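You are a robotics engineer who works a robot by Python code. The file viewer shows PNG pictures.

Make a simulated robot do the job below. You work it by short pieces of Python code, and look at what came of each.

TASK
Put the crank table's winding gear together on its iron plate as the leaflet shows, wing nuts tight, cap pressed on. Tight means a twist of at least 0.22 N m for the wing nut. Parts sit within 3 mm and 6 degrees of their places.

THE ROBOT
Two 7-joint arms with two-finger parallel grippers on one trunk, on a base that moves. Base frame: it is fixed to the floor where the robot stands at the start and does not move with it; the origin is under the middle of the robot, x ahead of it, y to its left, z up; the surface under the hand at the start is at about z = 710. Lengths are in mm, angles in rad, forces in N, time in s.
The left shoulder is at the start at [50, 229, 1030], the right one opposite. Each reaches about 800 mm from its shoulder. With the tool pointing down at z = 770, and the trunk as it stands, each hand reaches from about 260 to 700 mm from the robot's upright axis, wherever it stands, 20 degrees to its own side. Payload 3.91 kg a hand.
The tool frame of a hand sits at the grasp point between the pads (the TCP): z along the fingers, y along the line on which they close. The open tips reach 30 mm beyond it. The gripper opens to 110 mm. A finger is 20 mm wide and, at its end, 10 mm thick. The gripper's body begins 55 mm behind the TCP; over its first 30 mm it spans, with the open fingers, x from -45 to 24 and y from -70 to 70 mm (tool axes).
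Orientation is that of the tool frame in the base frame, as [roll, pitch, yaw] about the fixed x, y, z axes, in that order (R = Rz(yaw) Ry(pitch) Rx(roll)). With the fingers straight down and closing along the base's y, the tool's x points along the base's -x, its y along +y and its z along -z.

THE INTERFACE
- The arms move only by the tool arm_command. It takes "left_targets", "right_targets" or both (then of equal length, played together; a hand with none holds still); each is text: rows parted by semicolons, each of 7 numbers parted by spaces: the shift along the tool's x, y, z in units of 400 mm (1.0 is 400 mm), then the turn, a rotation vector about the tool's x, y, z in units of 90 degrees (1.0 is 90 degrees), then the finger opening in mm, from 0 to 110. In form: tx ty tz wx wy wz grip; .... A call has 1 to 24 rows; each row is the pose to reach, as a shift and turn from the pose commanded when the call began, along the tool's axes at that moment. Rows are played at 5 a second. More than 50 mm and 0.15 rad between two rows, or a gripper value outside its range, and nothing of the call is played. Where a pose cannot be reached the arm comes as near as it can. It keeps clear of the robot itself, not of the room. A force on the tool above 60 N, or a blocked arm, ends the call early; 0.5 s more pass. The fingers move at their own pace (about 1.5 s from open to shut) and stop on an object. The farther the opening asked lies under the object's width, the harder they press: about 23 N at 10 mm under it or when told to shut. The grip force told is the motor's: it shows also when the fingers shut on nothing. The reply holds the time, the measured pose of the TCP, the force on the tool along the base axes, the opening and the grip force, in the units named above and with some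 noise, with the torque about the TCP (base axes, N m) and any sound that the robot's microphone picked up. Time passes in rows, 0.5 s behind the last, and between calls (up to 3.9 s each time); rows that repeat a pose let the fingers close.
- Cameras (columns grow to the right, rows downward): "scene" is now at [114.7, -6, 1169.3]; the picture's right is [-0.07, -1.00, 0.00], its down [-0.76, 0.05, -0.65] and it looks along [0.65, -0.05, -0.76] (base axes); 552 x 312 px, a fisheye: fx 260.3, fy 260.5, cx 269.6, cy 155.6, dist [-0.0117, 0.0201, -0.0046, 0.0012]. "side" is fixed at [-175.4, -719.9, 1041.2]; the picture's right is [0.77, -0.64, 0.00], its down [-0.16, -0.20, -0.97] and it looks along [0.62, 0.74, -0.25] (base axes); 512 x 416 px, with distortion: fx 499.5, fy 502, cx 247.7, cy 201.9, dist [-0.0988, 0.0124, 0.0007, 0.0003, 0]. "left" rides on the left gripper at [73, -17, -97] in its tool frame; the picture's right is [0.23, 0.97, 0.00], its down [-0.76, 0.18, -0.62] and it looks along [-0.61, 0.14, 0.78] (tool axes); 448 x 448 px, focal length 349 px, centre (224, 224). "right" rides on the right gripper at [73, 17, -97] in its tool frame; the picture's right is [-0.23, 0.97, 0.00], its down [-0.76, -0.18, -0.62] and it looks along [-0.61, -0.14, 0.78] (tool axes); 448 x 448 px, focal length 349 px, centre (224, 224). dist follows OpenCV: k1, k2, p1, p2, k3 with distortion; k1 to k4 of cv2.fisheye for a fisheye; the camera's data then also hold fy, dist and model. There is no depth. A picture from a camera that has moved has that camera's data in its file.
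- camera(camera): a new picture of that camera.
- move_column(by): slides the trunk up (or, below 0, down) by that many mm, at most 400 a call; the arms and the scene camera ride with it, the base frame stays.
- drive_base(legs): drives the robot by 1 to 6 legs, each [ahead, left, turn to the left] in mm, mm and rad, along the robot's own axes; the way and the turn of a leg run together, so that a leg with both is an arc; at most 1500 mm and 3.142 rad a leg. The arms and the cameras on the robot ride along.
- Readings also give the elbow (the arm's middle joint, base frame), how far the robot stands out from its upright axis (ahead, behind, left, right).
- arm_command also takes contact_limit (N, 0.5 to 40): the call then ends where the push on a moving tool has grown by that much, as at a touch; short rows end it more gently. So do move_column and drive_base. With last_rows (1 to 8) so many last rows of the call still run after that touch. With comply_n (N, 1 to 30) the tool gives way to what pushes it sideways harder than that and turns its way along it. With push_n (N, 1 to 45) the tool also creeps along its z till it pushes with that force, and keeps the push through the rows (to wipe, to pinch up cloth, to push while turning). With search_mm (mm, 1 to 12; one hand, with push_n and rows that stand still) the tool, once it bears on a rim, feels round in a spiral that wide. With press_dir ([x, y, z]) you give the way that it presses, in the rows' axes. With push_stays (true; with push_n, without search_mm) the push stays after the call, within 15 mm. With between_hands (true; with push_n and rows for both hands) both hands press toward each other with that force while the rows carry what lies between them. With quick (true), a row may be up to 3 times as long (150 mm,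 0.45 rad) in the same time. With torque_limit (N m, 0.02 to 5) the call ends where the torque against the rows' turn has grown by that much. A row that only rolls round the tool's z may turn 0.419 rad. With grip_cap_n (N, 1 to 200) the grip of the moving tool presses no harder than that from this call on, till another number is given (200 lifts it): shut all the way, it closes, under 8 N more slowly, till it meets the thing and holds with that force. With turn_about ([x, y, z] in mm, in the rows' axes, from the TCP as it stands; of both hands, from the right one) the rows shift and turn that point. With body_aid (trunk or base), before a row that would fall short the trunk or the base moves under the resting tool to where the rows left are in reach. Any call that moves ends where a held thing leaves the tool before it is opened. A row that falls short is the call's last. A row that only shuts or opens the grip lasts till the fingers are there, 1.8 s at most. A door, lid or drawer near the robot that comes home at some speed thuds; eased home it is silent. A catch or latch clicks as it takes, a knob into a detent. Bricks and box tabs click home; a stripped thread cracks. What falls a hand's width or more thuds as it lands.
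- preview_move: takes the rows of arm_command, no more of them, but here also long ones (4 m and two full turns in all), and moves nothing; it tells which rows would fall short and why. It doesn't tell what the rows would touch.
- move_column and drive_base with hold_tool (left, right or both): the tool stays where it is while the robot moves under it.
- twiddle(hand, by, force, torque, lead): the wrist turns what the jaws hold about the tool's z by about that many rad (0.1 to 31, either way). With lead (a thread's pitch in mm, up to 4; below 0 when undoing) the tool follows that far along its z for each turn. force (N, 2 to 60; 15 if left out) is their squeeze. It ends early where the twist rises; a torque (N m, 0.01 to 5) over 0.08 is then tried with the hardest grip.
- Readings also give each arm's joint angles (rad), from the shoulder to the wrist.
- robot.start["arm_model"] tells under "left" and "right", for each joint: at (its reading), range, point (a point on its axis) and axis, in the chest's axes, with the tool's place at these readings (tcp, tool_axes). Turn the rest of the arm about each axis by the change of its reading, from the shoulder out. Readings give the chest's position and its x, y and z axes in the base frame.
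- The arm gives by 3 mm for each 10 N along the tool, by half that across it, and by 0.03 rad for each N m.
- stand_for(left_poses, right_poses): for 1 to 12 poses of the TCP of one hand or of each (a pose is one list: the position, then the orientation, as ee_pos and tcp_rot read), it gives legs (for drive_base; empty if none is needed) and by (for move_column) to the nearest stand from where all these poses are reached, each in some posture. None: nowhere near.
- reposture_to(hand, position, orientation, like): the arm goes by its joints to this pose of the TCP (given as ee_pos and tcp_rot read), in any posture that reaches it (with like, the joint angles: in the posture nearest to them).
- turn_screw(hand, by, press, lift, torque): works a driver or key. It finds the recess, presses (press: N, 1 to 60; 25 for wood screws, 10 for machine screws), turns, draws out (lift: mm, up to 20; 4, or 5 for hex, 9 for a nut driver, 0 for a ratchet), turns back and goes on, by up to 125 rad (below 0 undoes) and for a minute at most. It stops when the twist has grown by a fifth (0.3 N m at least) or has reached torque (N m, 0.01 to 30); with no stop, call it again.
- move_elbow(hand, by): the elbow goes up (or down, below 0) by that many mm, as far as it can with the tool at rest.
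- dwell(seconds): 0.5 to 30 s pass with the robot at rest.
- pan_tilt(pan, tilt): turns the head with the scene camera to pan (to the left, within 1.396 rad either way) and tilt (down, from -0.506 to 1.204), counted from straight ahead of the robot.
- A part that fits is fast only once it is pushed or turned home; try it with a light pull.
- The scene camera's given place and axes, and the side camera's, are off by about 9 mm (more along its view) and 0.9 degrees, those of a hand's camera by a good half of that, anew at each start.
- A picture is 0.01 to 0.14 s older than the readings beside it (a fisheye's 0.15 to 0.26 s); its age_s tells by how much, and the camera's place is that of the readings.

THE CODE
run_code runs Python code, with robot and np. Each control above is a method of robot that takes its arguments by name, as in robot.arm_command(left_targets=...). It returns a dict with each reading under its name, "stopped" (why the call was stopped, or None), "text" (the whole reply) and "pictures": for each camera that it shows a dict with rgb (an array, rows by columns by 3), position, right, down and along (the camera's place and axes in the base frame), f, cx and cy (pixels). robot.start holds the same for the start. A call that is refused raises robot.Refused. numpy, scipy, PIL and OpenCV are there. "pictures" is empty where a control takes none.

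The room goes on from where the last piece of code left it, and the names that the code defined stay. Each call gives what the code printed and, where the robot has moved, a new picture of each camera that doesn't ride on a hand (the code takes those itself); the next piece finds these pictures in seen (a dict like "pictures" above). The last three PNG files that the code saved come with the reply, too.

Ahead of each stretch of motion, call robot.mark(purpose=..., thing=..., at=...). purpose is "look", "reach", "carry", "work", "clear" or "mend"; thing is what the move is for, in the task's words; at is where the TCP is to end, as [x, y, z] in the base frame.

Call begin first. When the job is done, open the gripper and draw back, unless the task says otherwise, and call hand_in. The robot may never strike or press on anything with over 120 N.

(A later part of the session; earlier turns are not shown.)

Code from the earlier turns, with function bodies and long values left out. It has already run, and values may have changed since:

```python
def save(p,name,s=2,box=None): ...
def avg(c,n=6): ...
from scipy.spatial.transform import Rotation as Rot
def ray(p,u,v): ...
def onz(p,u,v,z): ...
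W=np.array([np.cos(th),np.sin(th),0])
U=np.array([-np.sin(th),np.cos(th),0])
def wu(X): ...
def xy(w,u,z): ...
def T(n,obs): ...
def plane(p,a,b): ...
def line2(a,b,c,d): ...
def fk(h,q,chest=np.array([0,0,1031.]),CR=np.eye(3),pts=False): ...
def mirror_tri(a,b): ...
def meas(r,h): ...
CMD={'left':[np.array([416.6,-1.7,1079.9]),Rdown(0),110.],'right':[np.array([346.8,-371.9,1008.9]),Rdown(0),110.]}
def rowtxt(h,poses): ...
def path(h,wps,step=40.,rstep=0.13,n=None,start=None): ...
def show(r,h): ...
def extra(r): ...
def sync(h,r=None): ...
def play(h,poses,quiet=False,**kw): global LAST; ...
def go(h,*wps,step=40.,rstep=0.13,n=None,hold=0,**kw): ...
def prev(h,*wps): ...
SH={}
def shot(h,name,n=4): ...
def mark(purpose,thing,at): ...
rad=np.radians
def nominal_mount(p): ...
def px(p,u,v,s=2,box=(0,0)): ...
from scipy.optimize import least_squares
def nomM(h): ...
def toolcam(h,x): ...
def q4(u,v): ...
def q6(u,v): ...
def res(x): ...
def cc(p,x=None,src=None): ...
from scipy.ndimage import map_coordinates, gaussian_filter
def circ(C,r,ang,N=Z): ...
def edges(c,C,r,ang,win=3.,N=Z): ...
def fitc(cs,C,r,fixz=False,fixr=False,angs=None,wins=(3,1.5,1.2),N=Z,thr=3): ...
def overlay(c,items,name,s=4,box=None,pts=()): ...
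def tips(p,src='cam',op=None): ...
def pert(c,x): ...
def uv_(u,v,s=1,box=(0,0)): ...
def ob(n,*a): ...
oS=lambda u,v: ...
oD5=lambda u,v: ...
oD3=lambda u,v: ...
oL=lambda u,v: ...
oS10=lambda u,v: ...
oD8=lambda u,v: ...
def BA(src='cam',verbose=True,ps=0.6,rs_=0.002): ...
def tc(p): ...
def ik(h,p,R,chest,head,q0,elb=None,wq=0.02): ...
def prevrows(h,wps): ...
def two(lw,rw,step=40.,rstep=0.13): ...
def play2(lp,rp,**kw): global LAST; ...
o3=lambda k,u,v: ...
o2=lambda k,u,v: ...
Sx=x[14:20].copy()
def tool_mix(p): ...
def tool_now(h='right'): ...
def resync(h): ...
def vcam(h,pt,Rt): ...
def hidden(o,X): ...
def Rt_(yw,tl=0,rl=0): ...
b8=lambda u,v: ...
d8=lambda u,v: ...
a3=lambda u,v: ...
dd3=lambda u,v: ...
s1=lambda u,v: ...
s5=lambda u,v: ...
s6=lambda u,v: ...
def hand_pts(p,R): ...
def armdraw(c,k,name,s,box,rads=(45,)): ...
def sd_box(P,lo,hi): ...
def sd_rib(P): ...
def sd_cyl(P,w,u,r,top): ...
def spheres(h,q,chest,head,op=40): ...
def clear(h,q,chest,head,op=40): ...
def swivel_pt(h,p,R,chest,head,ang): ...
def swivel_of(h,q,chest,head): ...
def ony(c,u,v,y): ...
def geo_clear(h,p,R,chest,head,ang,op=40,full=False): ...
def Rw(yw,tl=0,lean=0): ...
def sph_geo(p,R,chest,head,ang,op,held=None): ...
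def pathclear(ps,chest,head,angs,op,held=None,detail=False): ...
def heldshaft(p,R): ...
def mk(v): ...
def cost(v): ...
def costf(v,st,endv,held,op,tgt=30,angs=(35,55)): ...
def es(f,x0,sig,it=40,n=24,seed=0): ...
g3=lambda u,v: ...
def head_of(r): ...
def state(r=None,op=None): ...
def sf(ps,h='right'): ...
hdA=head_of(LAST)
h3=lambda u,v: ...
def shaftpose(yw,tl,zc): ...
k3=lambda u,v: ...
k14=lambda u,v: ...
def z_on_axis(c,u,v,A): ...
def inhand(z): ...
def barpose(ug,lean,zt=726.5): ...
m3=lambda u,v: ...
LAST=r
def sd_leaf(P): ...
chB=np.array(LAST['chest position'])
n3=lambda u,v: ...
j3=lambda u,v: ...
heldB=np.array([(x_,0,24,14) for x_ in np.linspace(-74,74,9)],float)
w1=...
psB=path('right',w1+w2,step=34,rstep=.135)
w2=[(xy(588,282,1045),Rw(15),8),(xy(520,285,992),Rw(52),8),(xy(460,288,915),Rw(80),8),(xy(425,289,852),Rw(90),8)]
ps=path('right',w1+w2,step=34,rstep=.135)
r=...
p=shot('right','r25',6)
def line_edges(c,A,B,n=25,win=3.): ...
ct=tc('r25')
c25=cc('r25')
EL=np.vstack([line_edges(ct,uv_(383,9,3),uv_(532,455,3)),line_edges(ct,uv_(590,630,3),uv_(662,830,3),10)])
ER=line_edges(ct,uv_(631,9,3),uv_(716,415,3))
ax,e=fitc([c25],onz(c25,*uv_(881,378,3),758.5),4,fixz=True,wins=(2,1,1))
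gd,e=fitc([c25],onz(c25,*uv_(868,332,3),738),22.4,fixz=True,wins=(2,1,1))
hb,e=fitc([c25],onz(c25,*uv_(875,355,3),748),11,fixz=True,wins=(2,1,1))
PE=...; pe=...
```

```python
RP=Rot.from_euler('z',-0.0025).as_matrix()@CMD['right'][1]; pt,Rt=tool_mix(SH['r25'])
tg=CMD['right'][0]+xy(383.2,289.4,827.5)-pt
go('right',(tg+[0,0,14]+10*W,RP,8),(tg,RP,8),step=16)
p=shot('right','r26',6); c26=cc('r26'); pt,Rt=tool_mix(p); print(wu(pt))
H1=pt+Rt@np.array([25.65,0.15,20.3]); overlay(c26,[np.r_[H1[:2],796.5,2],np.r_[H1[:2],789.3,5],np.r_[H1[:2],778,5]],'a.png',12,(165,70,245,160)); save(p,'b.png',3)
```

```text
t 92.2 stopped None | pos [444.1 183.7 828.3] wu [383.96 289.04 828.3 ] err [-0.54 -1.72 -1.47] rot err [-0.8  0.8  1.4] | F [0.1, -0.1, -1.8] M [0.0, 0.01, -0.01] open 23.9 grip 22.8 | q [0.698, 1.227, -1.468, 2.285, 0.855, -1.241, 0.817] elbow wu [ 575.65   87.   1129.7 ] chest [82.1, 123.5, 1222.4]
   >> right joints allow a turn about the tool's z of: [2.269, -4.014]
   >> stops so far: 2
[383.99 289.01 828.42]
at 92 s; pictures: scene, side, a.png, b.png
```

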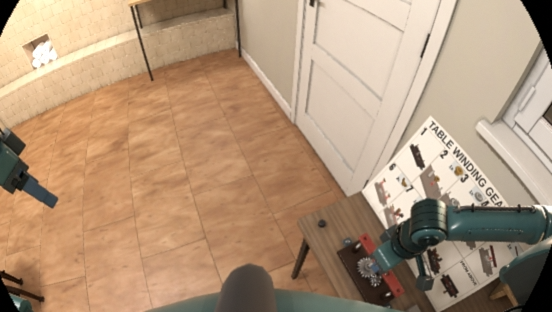

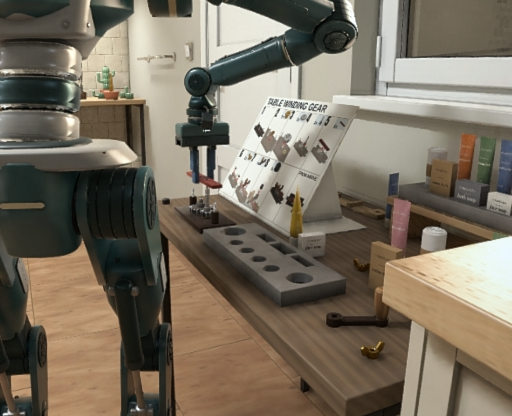

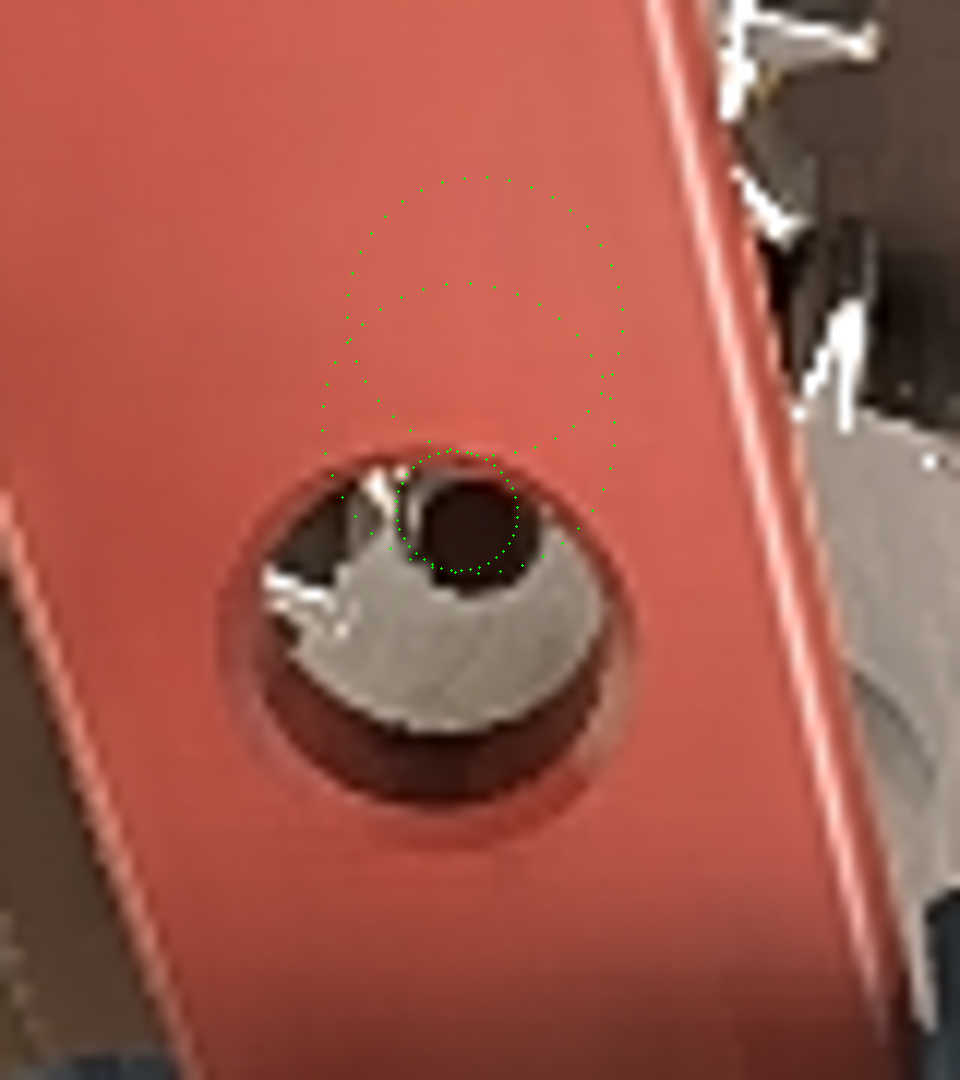

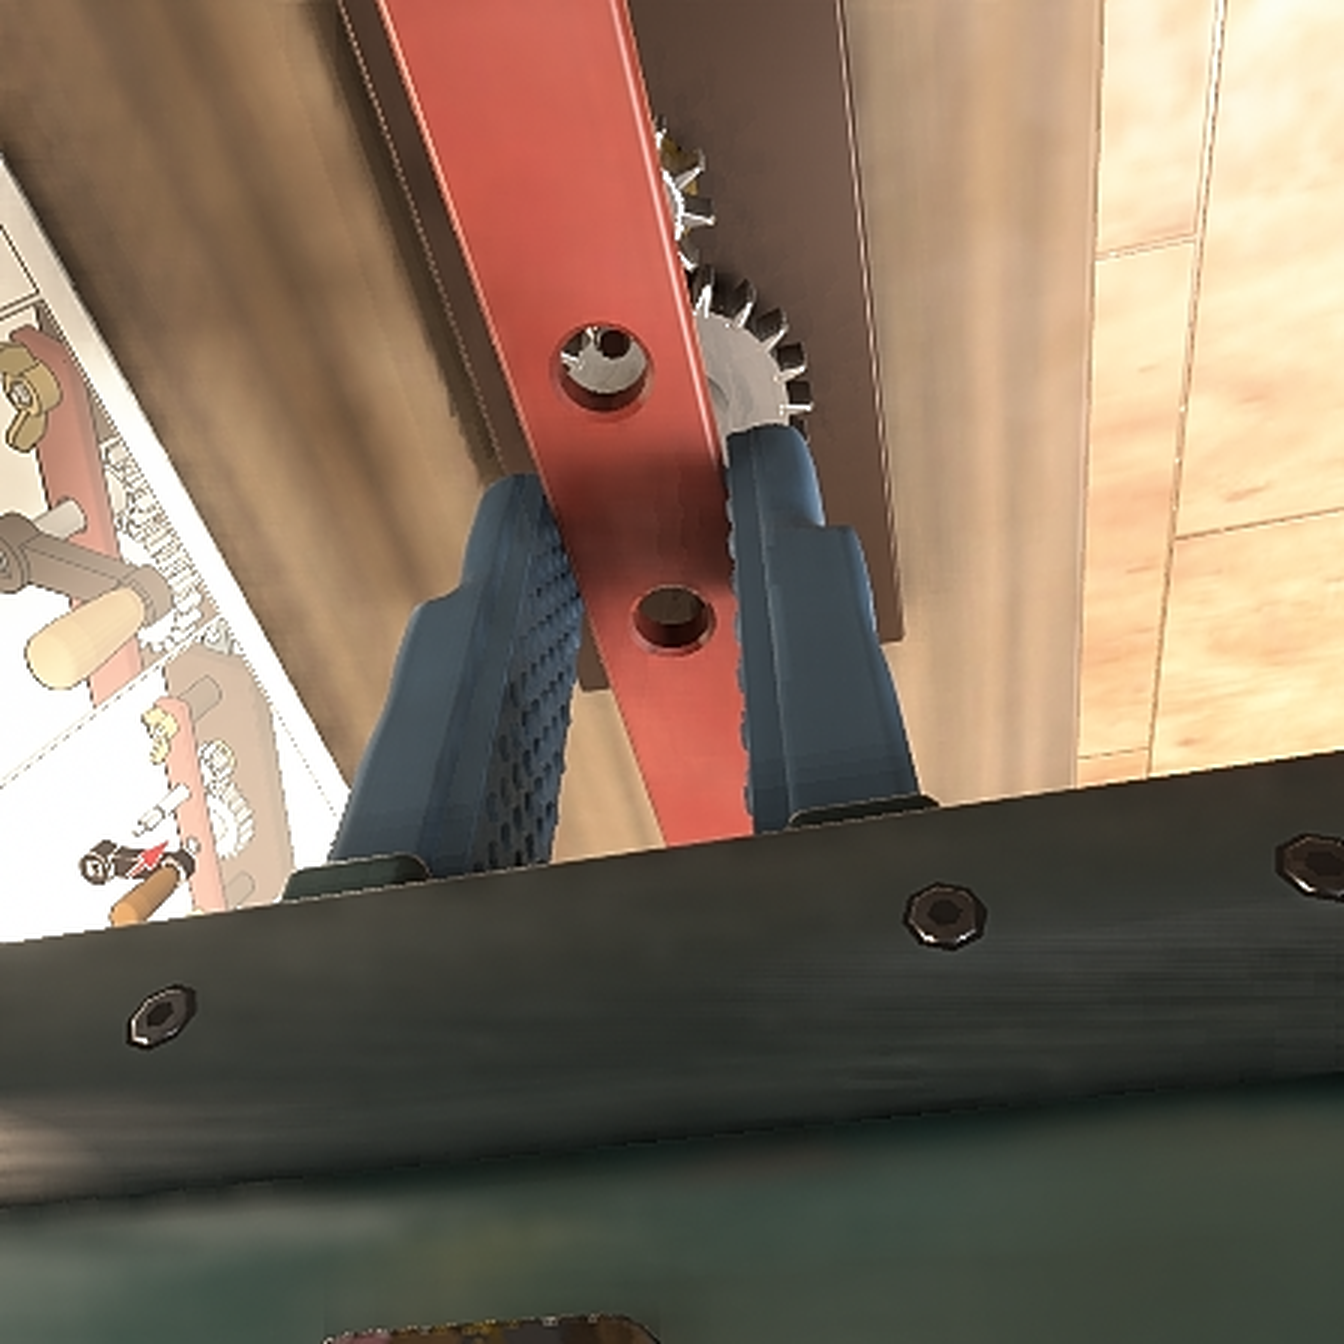

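```python
out=[]
for a,b in (((840,10),(900,610)),((345,12),(497,455))):
    pe=line_edges(c26,uv_(*a,3),uv_(*b,3),win=2); PE=np.array([wu(onz(c26,*e,723)) for e in pe]); f=np.polyfit(PE[:,1]-283,PE[:,0],1); out.append(f); print(f*[1000,1])
bar_dir=Rt@np.array([-1,-0.0048,0]); bd=(bar_dir@W)/(bar_dir@U); print('bar heading',bd*1000,'holes',wu(H1),wu(pt+Rt@np.array([-13.1,0.15,20.3])))
stp=wu(onz(c26,*uv_(472,522,12,(165,70)),796.5)); print('shaft top',stp)
dth=-(np.mean([f[0] for f in out])-bd); dw=0.5*(stp[0]-wu(H1)[0])+0.5*(np.mean([f[1] for f in out])-wu(pt+Rt@np.array([6.3,0.15,20.3]))[0]); du=stp[1]-wu(H1)[1]; print(dth,dw,du)
if abs(dth)<0.015 and abs(dw)<1.5:
    RP=Rot.from_euler('z',dth).as_matrix()@CMD['right'][1]; tg=CMD['right'][0]+dw*W+du*U*0.7
    r=go('right',(tg+[0,0,-10],RP,8),(tg+[0,0,-54],RP,8),step=4,contact_limit=6)
    p=shot('right','r27',4); save(p,'a.png',3); save(avg('side'),'b.png',10,(165,150,255,235))
```

```text
[  3.83 343.09]
[  8.32 425.56]
bar heading 5.2610843099653515 holes [383.8  263.34 808.15] [383.81 302.09 808.11]
shaft top [383.4  263.79 796.5 ]
-0.0008137218814893484 0.06299407991588168 0.4476158562943624
t 95.6 stopped stopped in row 15 (right hand): the force on the tool changed by as much as was asked; the commanded pose now lies on the row's line, as far along as the tool got | pos [445.  184.2 783.8] wu [384.71 289.75 783.8 ] err [ 0.22 -1.51  8.03] rot err [9.2 3.4 0.2] | F [-1.1, 3.0, -2.1] M [0.06, -0.03, -0.06] open 23.9 grip 22.6 | q [0.67, 1.166, -1.543, 2.168, 0.777, -1.141, 0.829] elbow wu [ 572.47   96.1  1107.9 ] chest [83.3, 123.5, 1220.0]
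   >> right joints allow a turn about the tool's z of: [2.269, -4.189]
   >> stops so far: 2
   >> stopped in row 15 (right hand): the force on the tool changed by as much as was asked; the commanded pose now lies on the row's line, as far along as the tool got
at 96 s; pictures: scene, side, a.png, b.png
```

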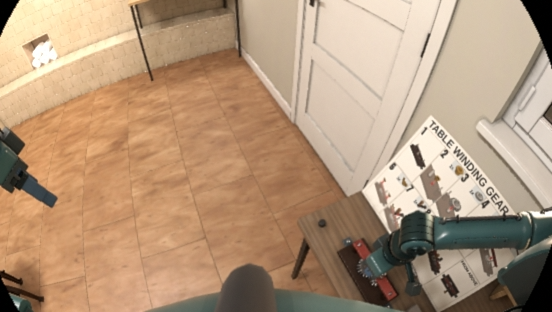

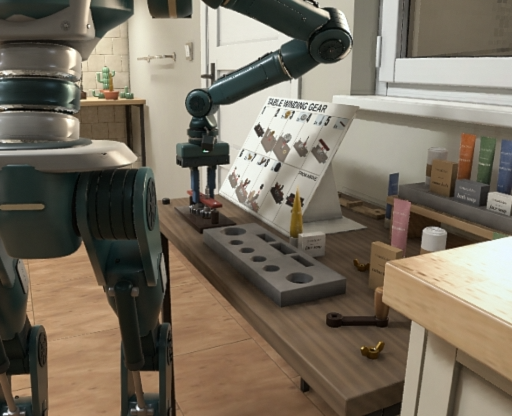

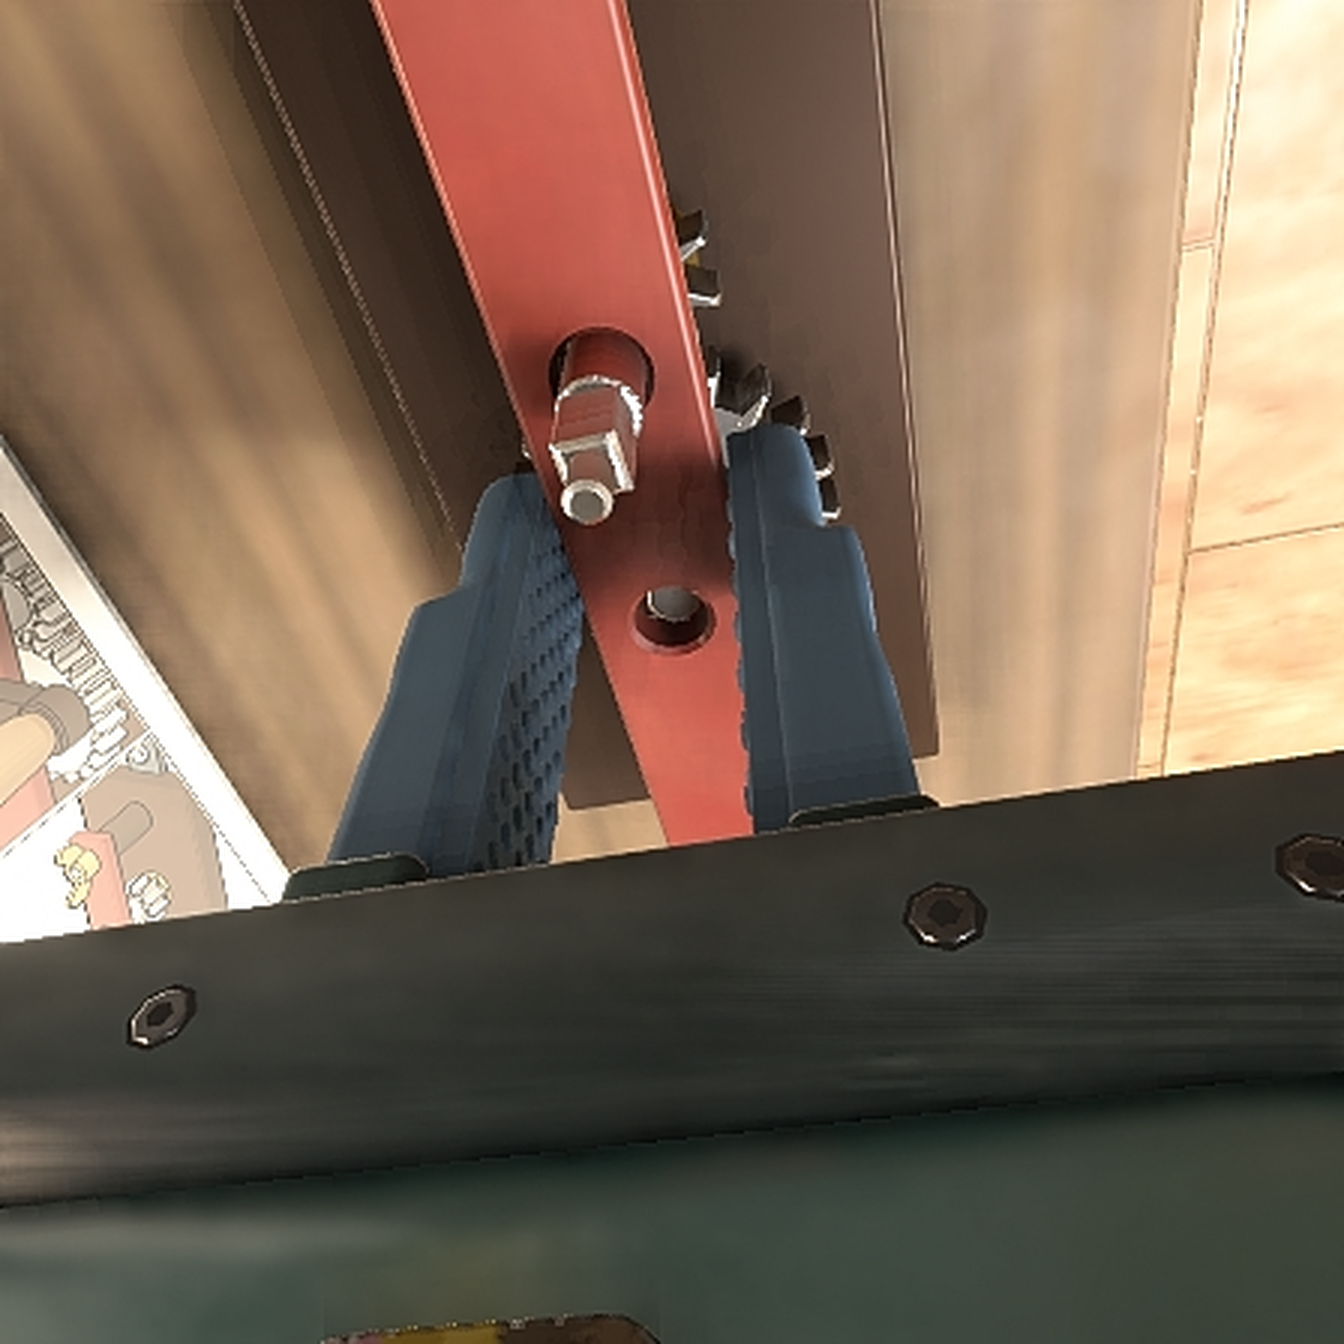

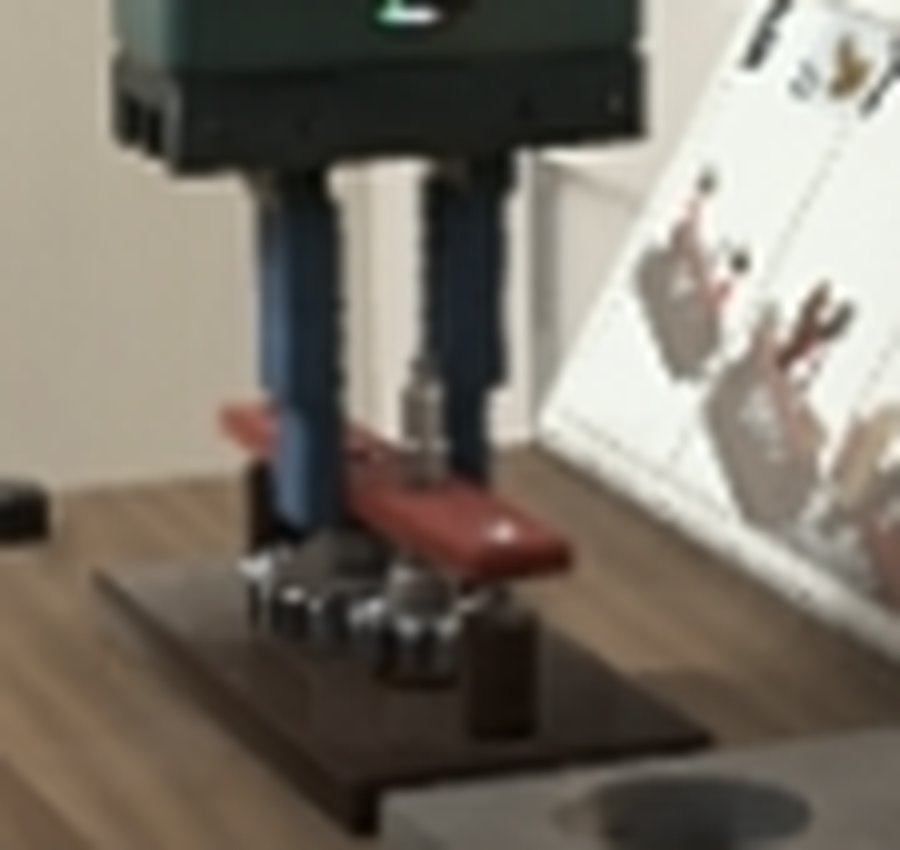

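```python
ct=tc('r27')
h1,e1=fitc([ct],onz(ct,*uv_(601,376,3),19),6.5,fixr=True,angs=[np.linspace(-1.7,1.7,40)],wins=(1.5,1,1)); print(h1,e1)
EL=line_edges(ct,uv_(375,9,3),uv_(515,400,3)); ER=line_edges(ct,uv_(631,9,3),uv_(708,370,3))
def barfit(EL,ER):
    def rs(v):
        n=np.array([v[1],0,1.]); o=[]
        for E,y0 in ((EL,-11.6),(ER,12.2)):
            for e in E:
                d=ray(ct,*e); t=(v[0]-ct['position']@n)/(d@n); X=ct['position']+d*t; o.append(X[1]-y0-v[2]-v[3]*X[0])
        return o
    return least_squares(rs,[20.3,0,0,0]).x
print('z0,pitch,y,yaw',barfit(EL,ER)*[1,57.3,1,57.3])
pz=LAST['right_ee_pos'][2]
CMD['right']=[np.array([tg[0],tg[1],pz+1.0]),RP,8]; p0=CMD['right'][0].copy()
Rl=Rot.from_rotvec(W*rad(1.0)).as_matrix()@RP
sh=0.7*U-0.2*W-(30*rad(1.0))*U*0.8
mark('carry','bridge bar',xy(384,289,778))
r=play('right',[(p0+sh*.6,RP,8),(p0+sh+[0,0,-1.5],Rl,8),(p0+sh+[0,0,-3.5],Rl,8),(p0+sh+[0,0,-5.5],Rl,8),(p0+sh+[0,0,-7.5],Rl,8),(p0+sh+[0,0,-9.5],Rl,8)],contact_limit=10)
p=shot('right','r28',4); save(p,'a.png',3); save(avg('side'),'b.png',10,(165,150,255,235))
```

```text
[25.35 -0.16 19.55  6.5 ] 0.003390332859094045
z0,pitch,y,yaw [17.61  1.65  0.43 -0.04]
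t 97.2 stopped None | pos [444.  184.6 775.3] wu [383.64 289.89 775.3 ] err [-0.66 -1.43  0.  ] rot err [5.  1.3 0.2] | F [-0.6, 2.9, 1.7] M [0.13, 0.01, 0.01] open 23.9 grip 23.1 | q [0.653, 1.157, -1.548, 2.15, 0.742, -1.119, 0.84] elbow wu [ 572.62   93.55 1106.4 ] chest [83.3, 123.4, 1220.1]
   >> right joints allow a turn about the tool's z of: [2.269, -4.189]
   >> stops so far: 2
at 97 s; pictures: scene, side, a.png, b.png
```

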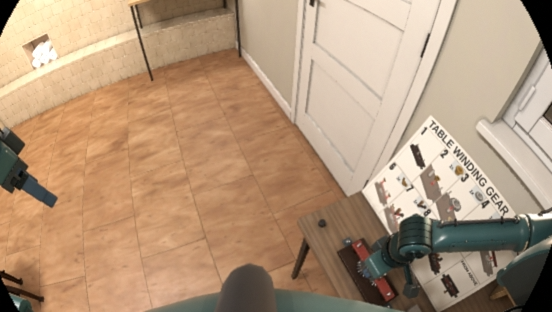

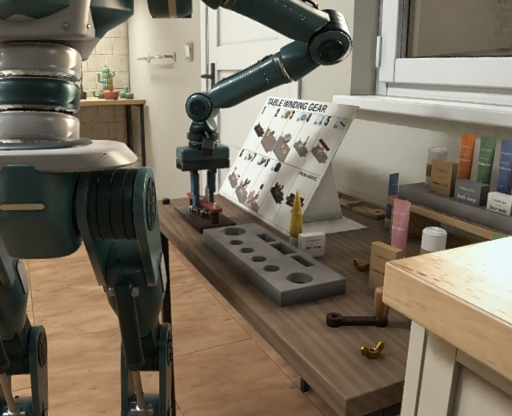

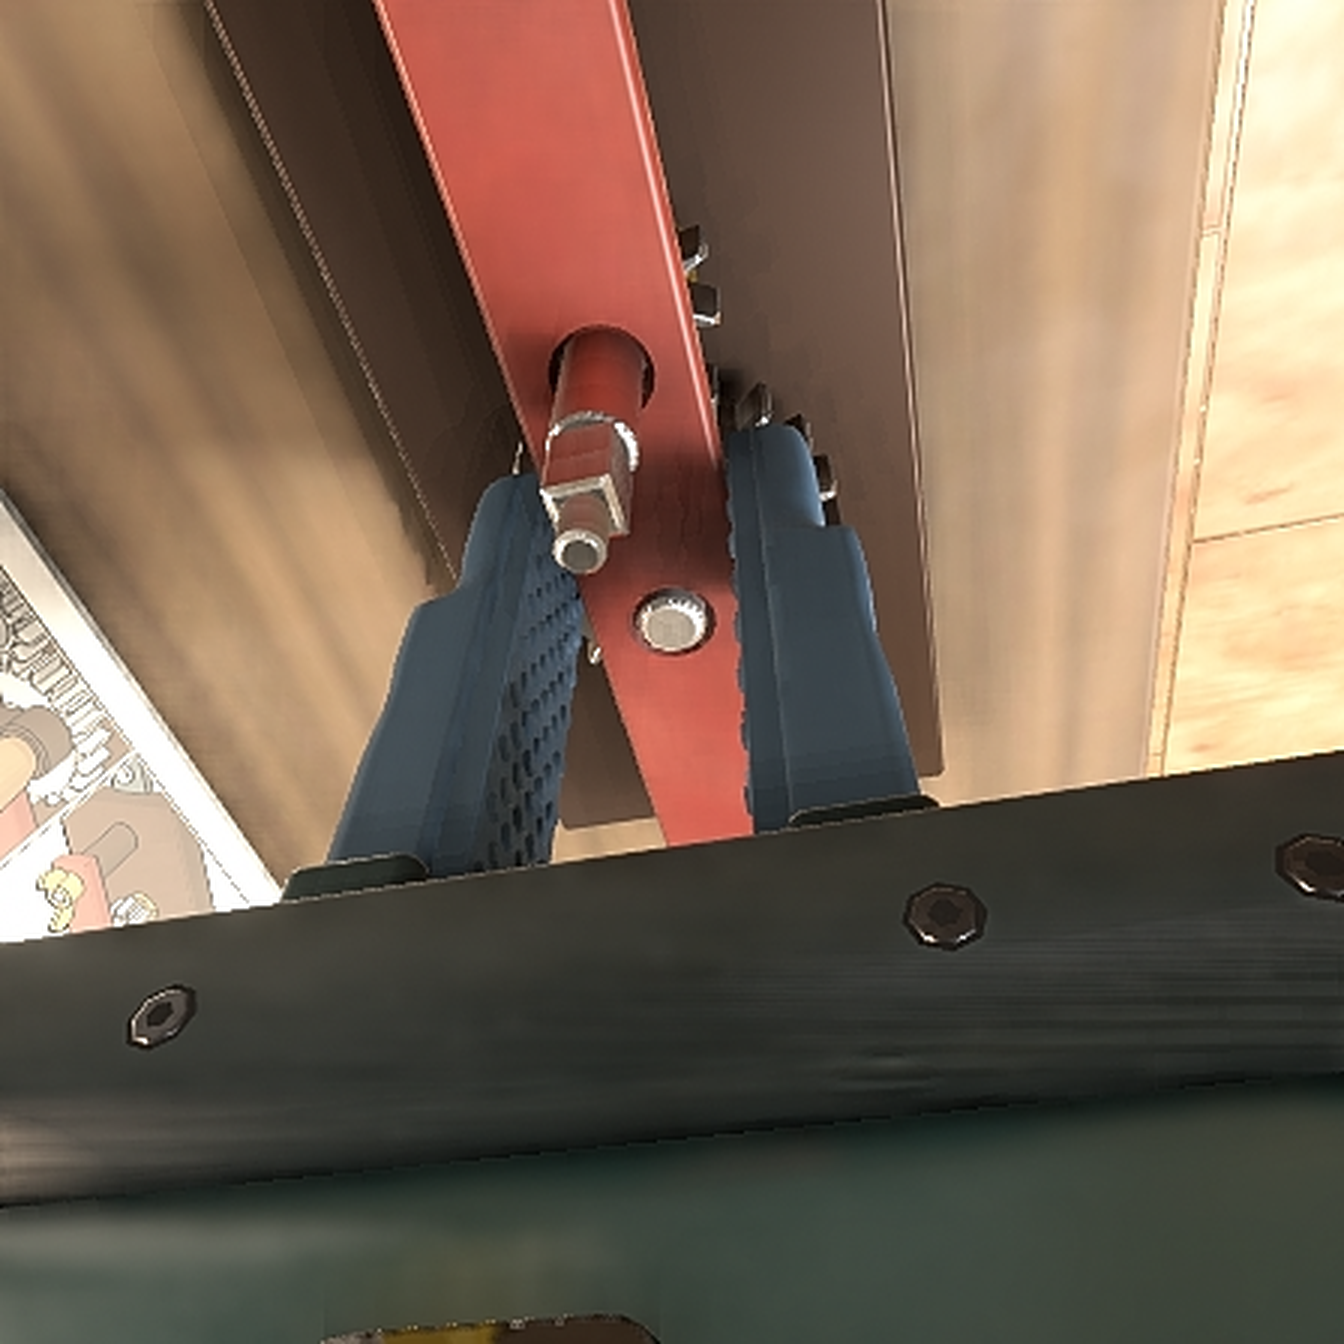

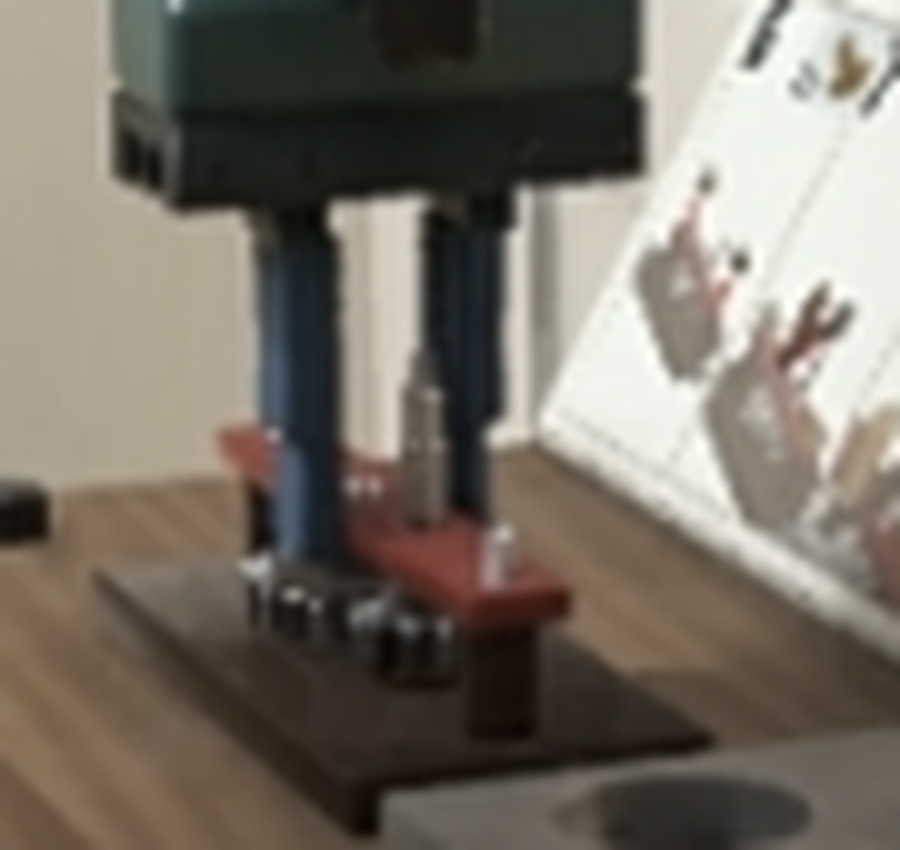

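```python
p0=CMD['right'][0].copy(); Rl=CMD['right'][1]
mark('clear','bridge bar',p0+[0,0,85])
ps=[(p0,Rl,38)]+path('right',[(p0+[0,0,45],Rw(90),40),(p0+[0,0,88]+12*W-25*U,Rw(80),40)],start=[p0,Rl,38],step=30)
r=play('right',ps); state()
p=shot('right','r29',6); save(p,'a.png',3); save(avg('side'),'b.png',12,(170,170,250,235))
```

```text
t 99.9 stopped None | pos [449.5 156.6 864. ] wu [395.97 264.16 864.  ] err [-0.52 -2.22  0.7 ] rot err [-0.7 -1.5  4.4] | F [-1.0, 0.1, 0.3] M [0.02, -0.01, 0.02] open 39.5 grip 0.2 | q [0.719, 1.382, -1.445, 2.417, 0.908, -1.239, 0.963] elbow wu [ 580.93   58.21 1162.5 ] chest [83.2, 123.3, 1220.0]
   >> right joints allow a turn about the tool's z of: [2.094, -4.014]
   >> stops so far: 2
   axis [  49.68  140.2  1220.  ] phi 70.1 swivel 9 clear [(114, 'rib', 52), (123, 'leaf', 24), (195, 'yellow', 20)]
at 100 s; pictures: scene, side, a.png, b.png
```

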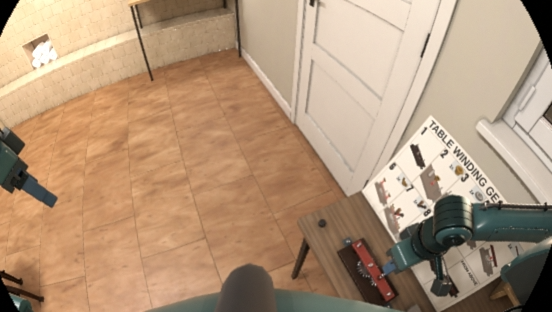

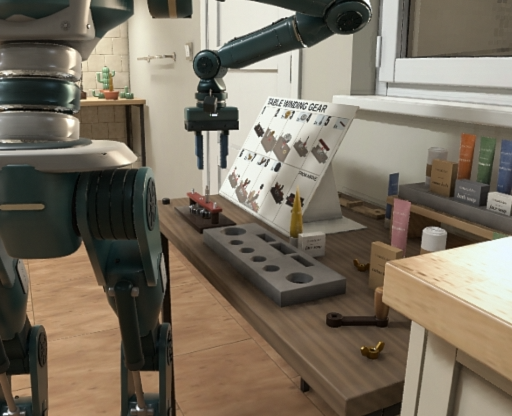

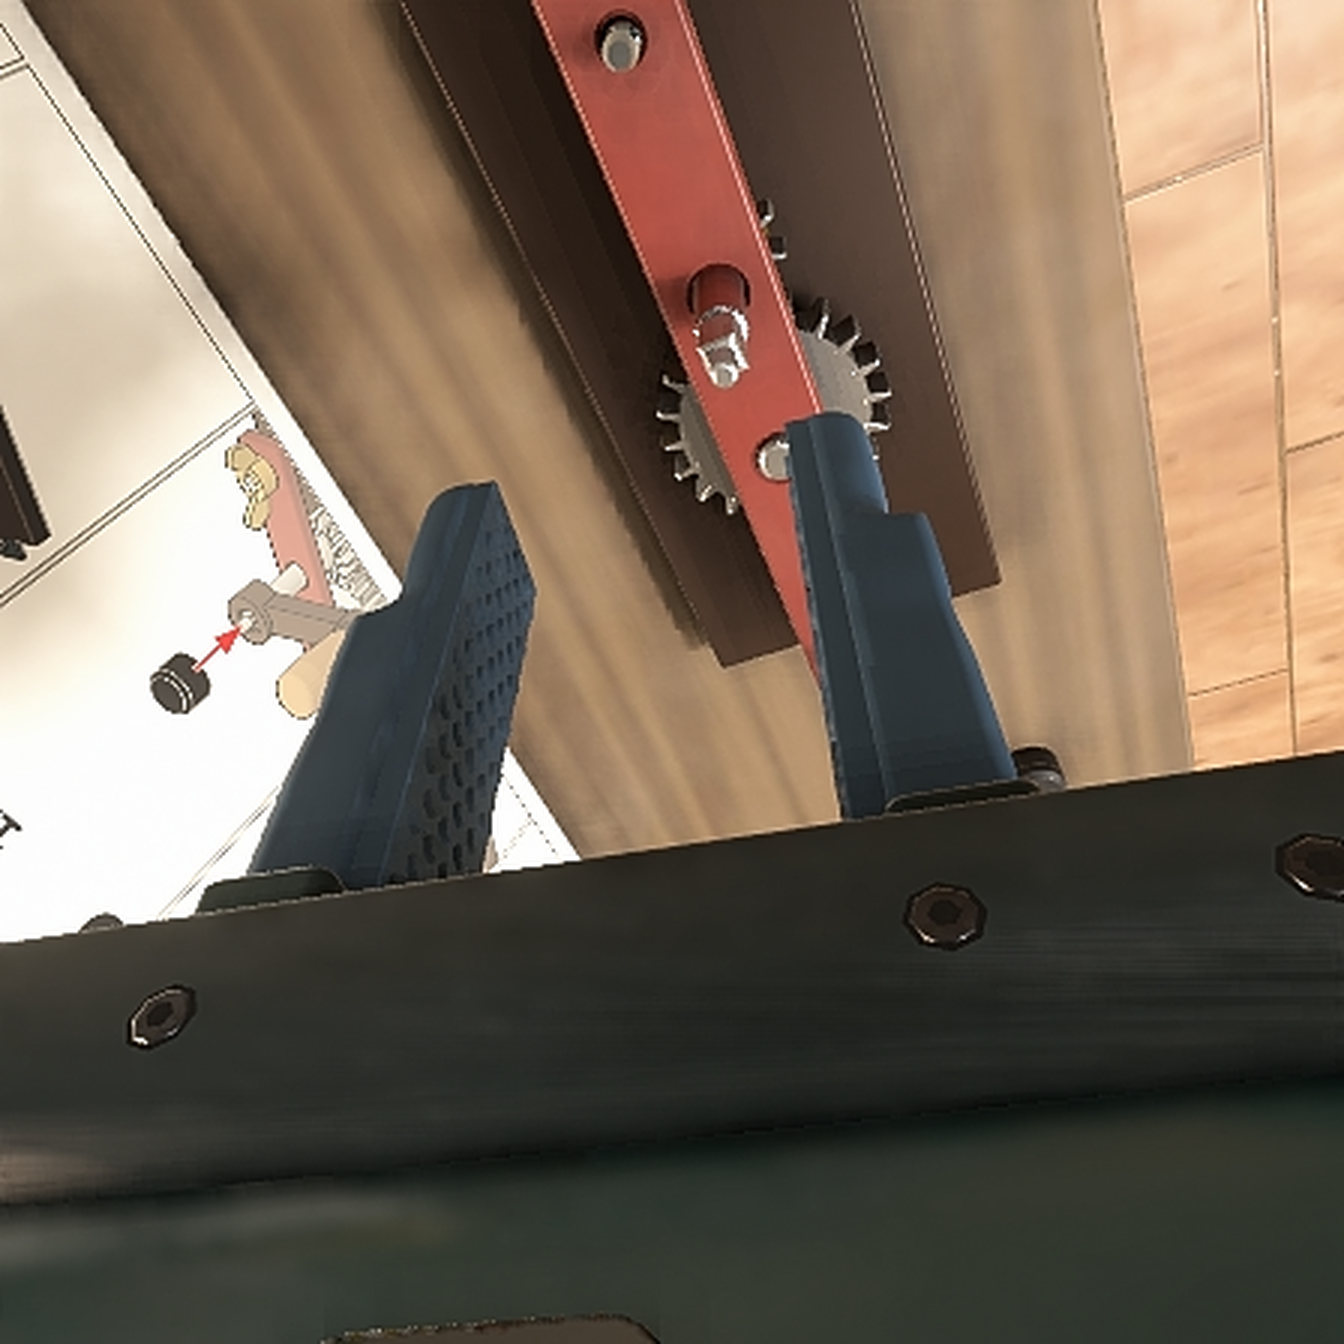

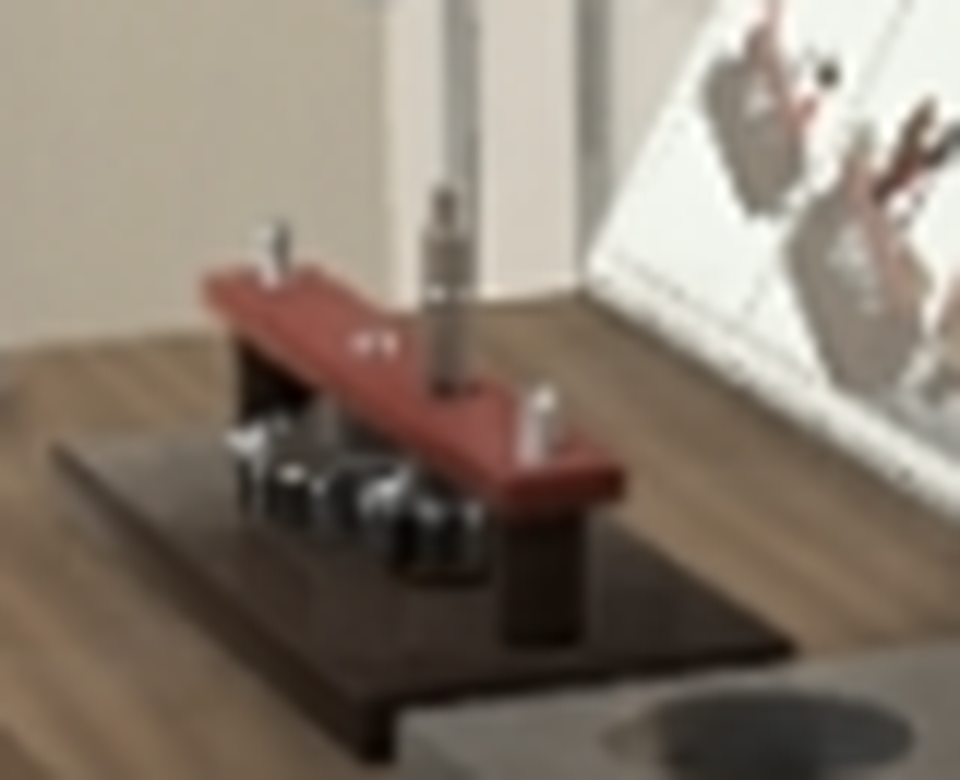

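```python
mark('reach','wing nut',xy(528,-112,745))
r=robot.drive_base(legs=[[0,10,-0.785]]); LAST=r; resync('right'); resync('left'); show(r,'right'); extra(r); state()
hdA=head_of(r); chA=np.array(r['chest position'])
p=shot('right','r30',4); save(p,'a.png',2); S30=pert(avg('scene'),Sx)
```

```text
t 103.3 stopped stopped in leg 1: the robot was blocked (the scanner: something stands in the base's way); the commanded pose is now the measured one | pos [449.4 120.  862.5] wu [405.04 228.7  862.5 ] err [0.15 0.02 0.01] rot err [ 0.2 -0.6 -0.1] | F [-0.4, 0.9, 0.0] M [0.03, 0.0, -0.01] open 39.5 grip 0.1 | q [0.719, 1.381, -1.445, 2.414, 0.908, -1.239, 0.962] elbow wu [ 570.04    1.27 1163.2 ] chest [81.6, 123.8, 1219.2]
   >> stops so far: 3
   >> stopped in leg 1: the robot was blocked (the scanner: something stands in the base's way); the commanded pose is now the measured one
   axis [  48.    140.29 1219.2 ] phi 64.1 swivel 9 clear [(112, 'rib', 24), (113, 'leaf', 24), (158, 'yellow', 28)]
at 103 s; pictures: scene, side, a.png
```

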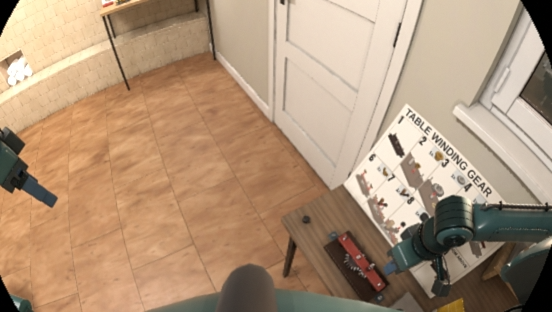

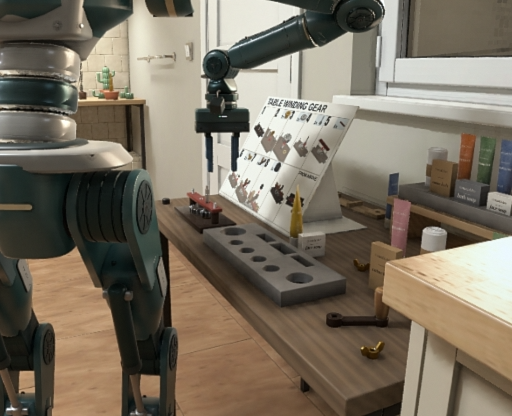

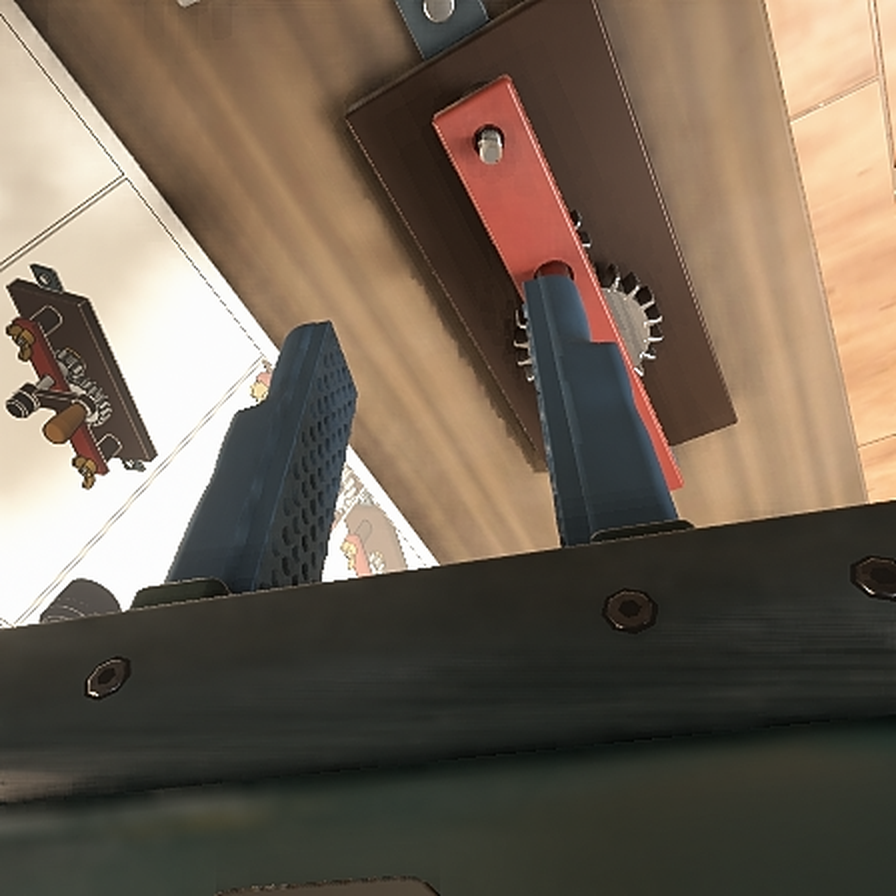

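```python
mark('reach','wing nut',xy(528,-112,745))
r=robot.drive_base(legs=[[-9.6,19.8,0],[0,0,-0.70]]); LAST=r; resync('right'); resync('left'); show(r,'right'); extra(r); state()
hdA=head_of(r); chA=np.array(r['chest position'])
p=shot('right','r31',4); save(p,'a.png',2); S30=pert(avg('scene'),Sx); save(S30,'b.png',6,(300,120,520,290))
```

```text
t 106.1 stopped None | pos [ 339.1 -109.4  862.2] wu [355.69 -21.01 862.2 ] err [ 0.02  0.12 -0.24] rot err [-0.4  0.8  0.2] | F [0.5, 0.5, -0.1] M [0.01, -0.02, 0.01] open 39.5 grip 0.0 | q [0.719, 1.381, -1.445, 2.416, 0.908, -1.239, 0.962] elbow wu [ 340.85 -303.11 1163.5 ] chest [59.3, 128.0, 1219.8]
   >> stops so far: 3
   axis [  25.36  138.77 1219.8 ] phi 24.2 swivel 9 clear [(113, 'yellow', 24), (156, 'buds', 24), (186, 'pink', 0)]
at 106 s; pictures: scene, side, a.png, b.png
```

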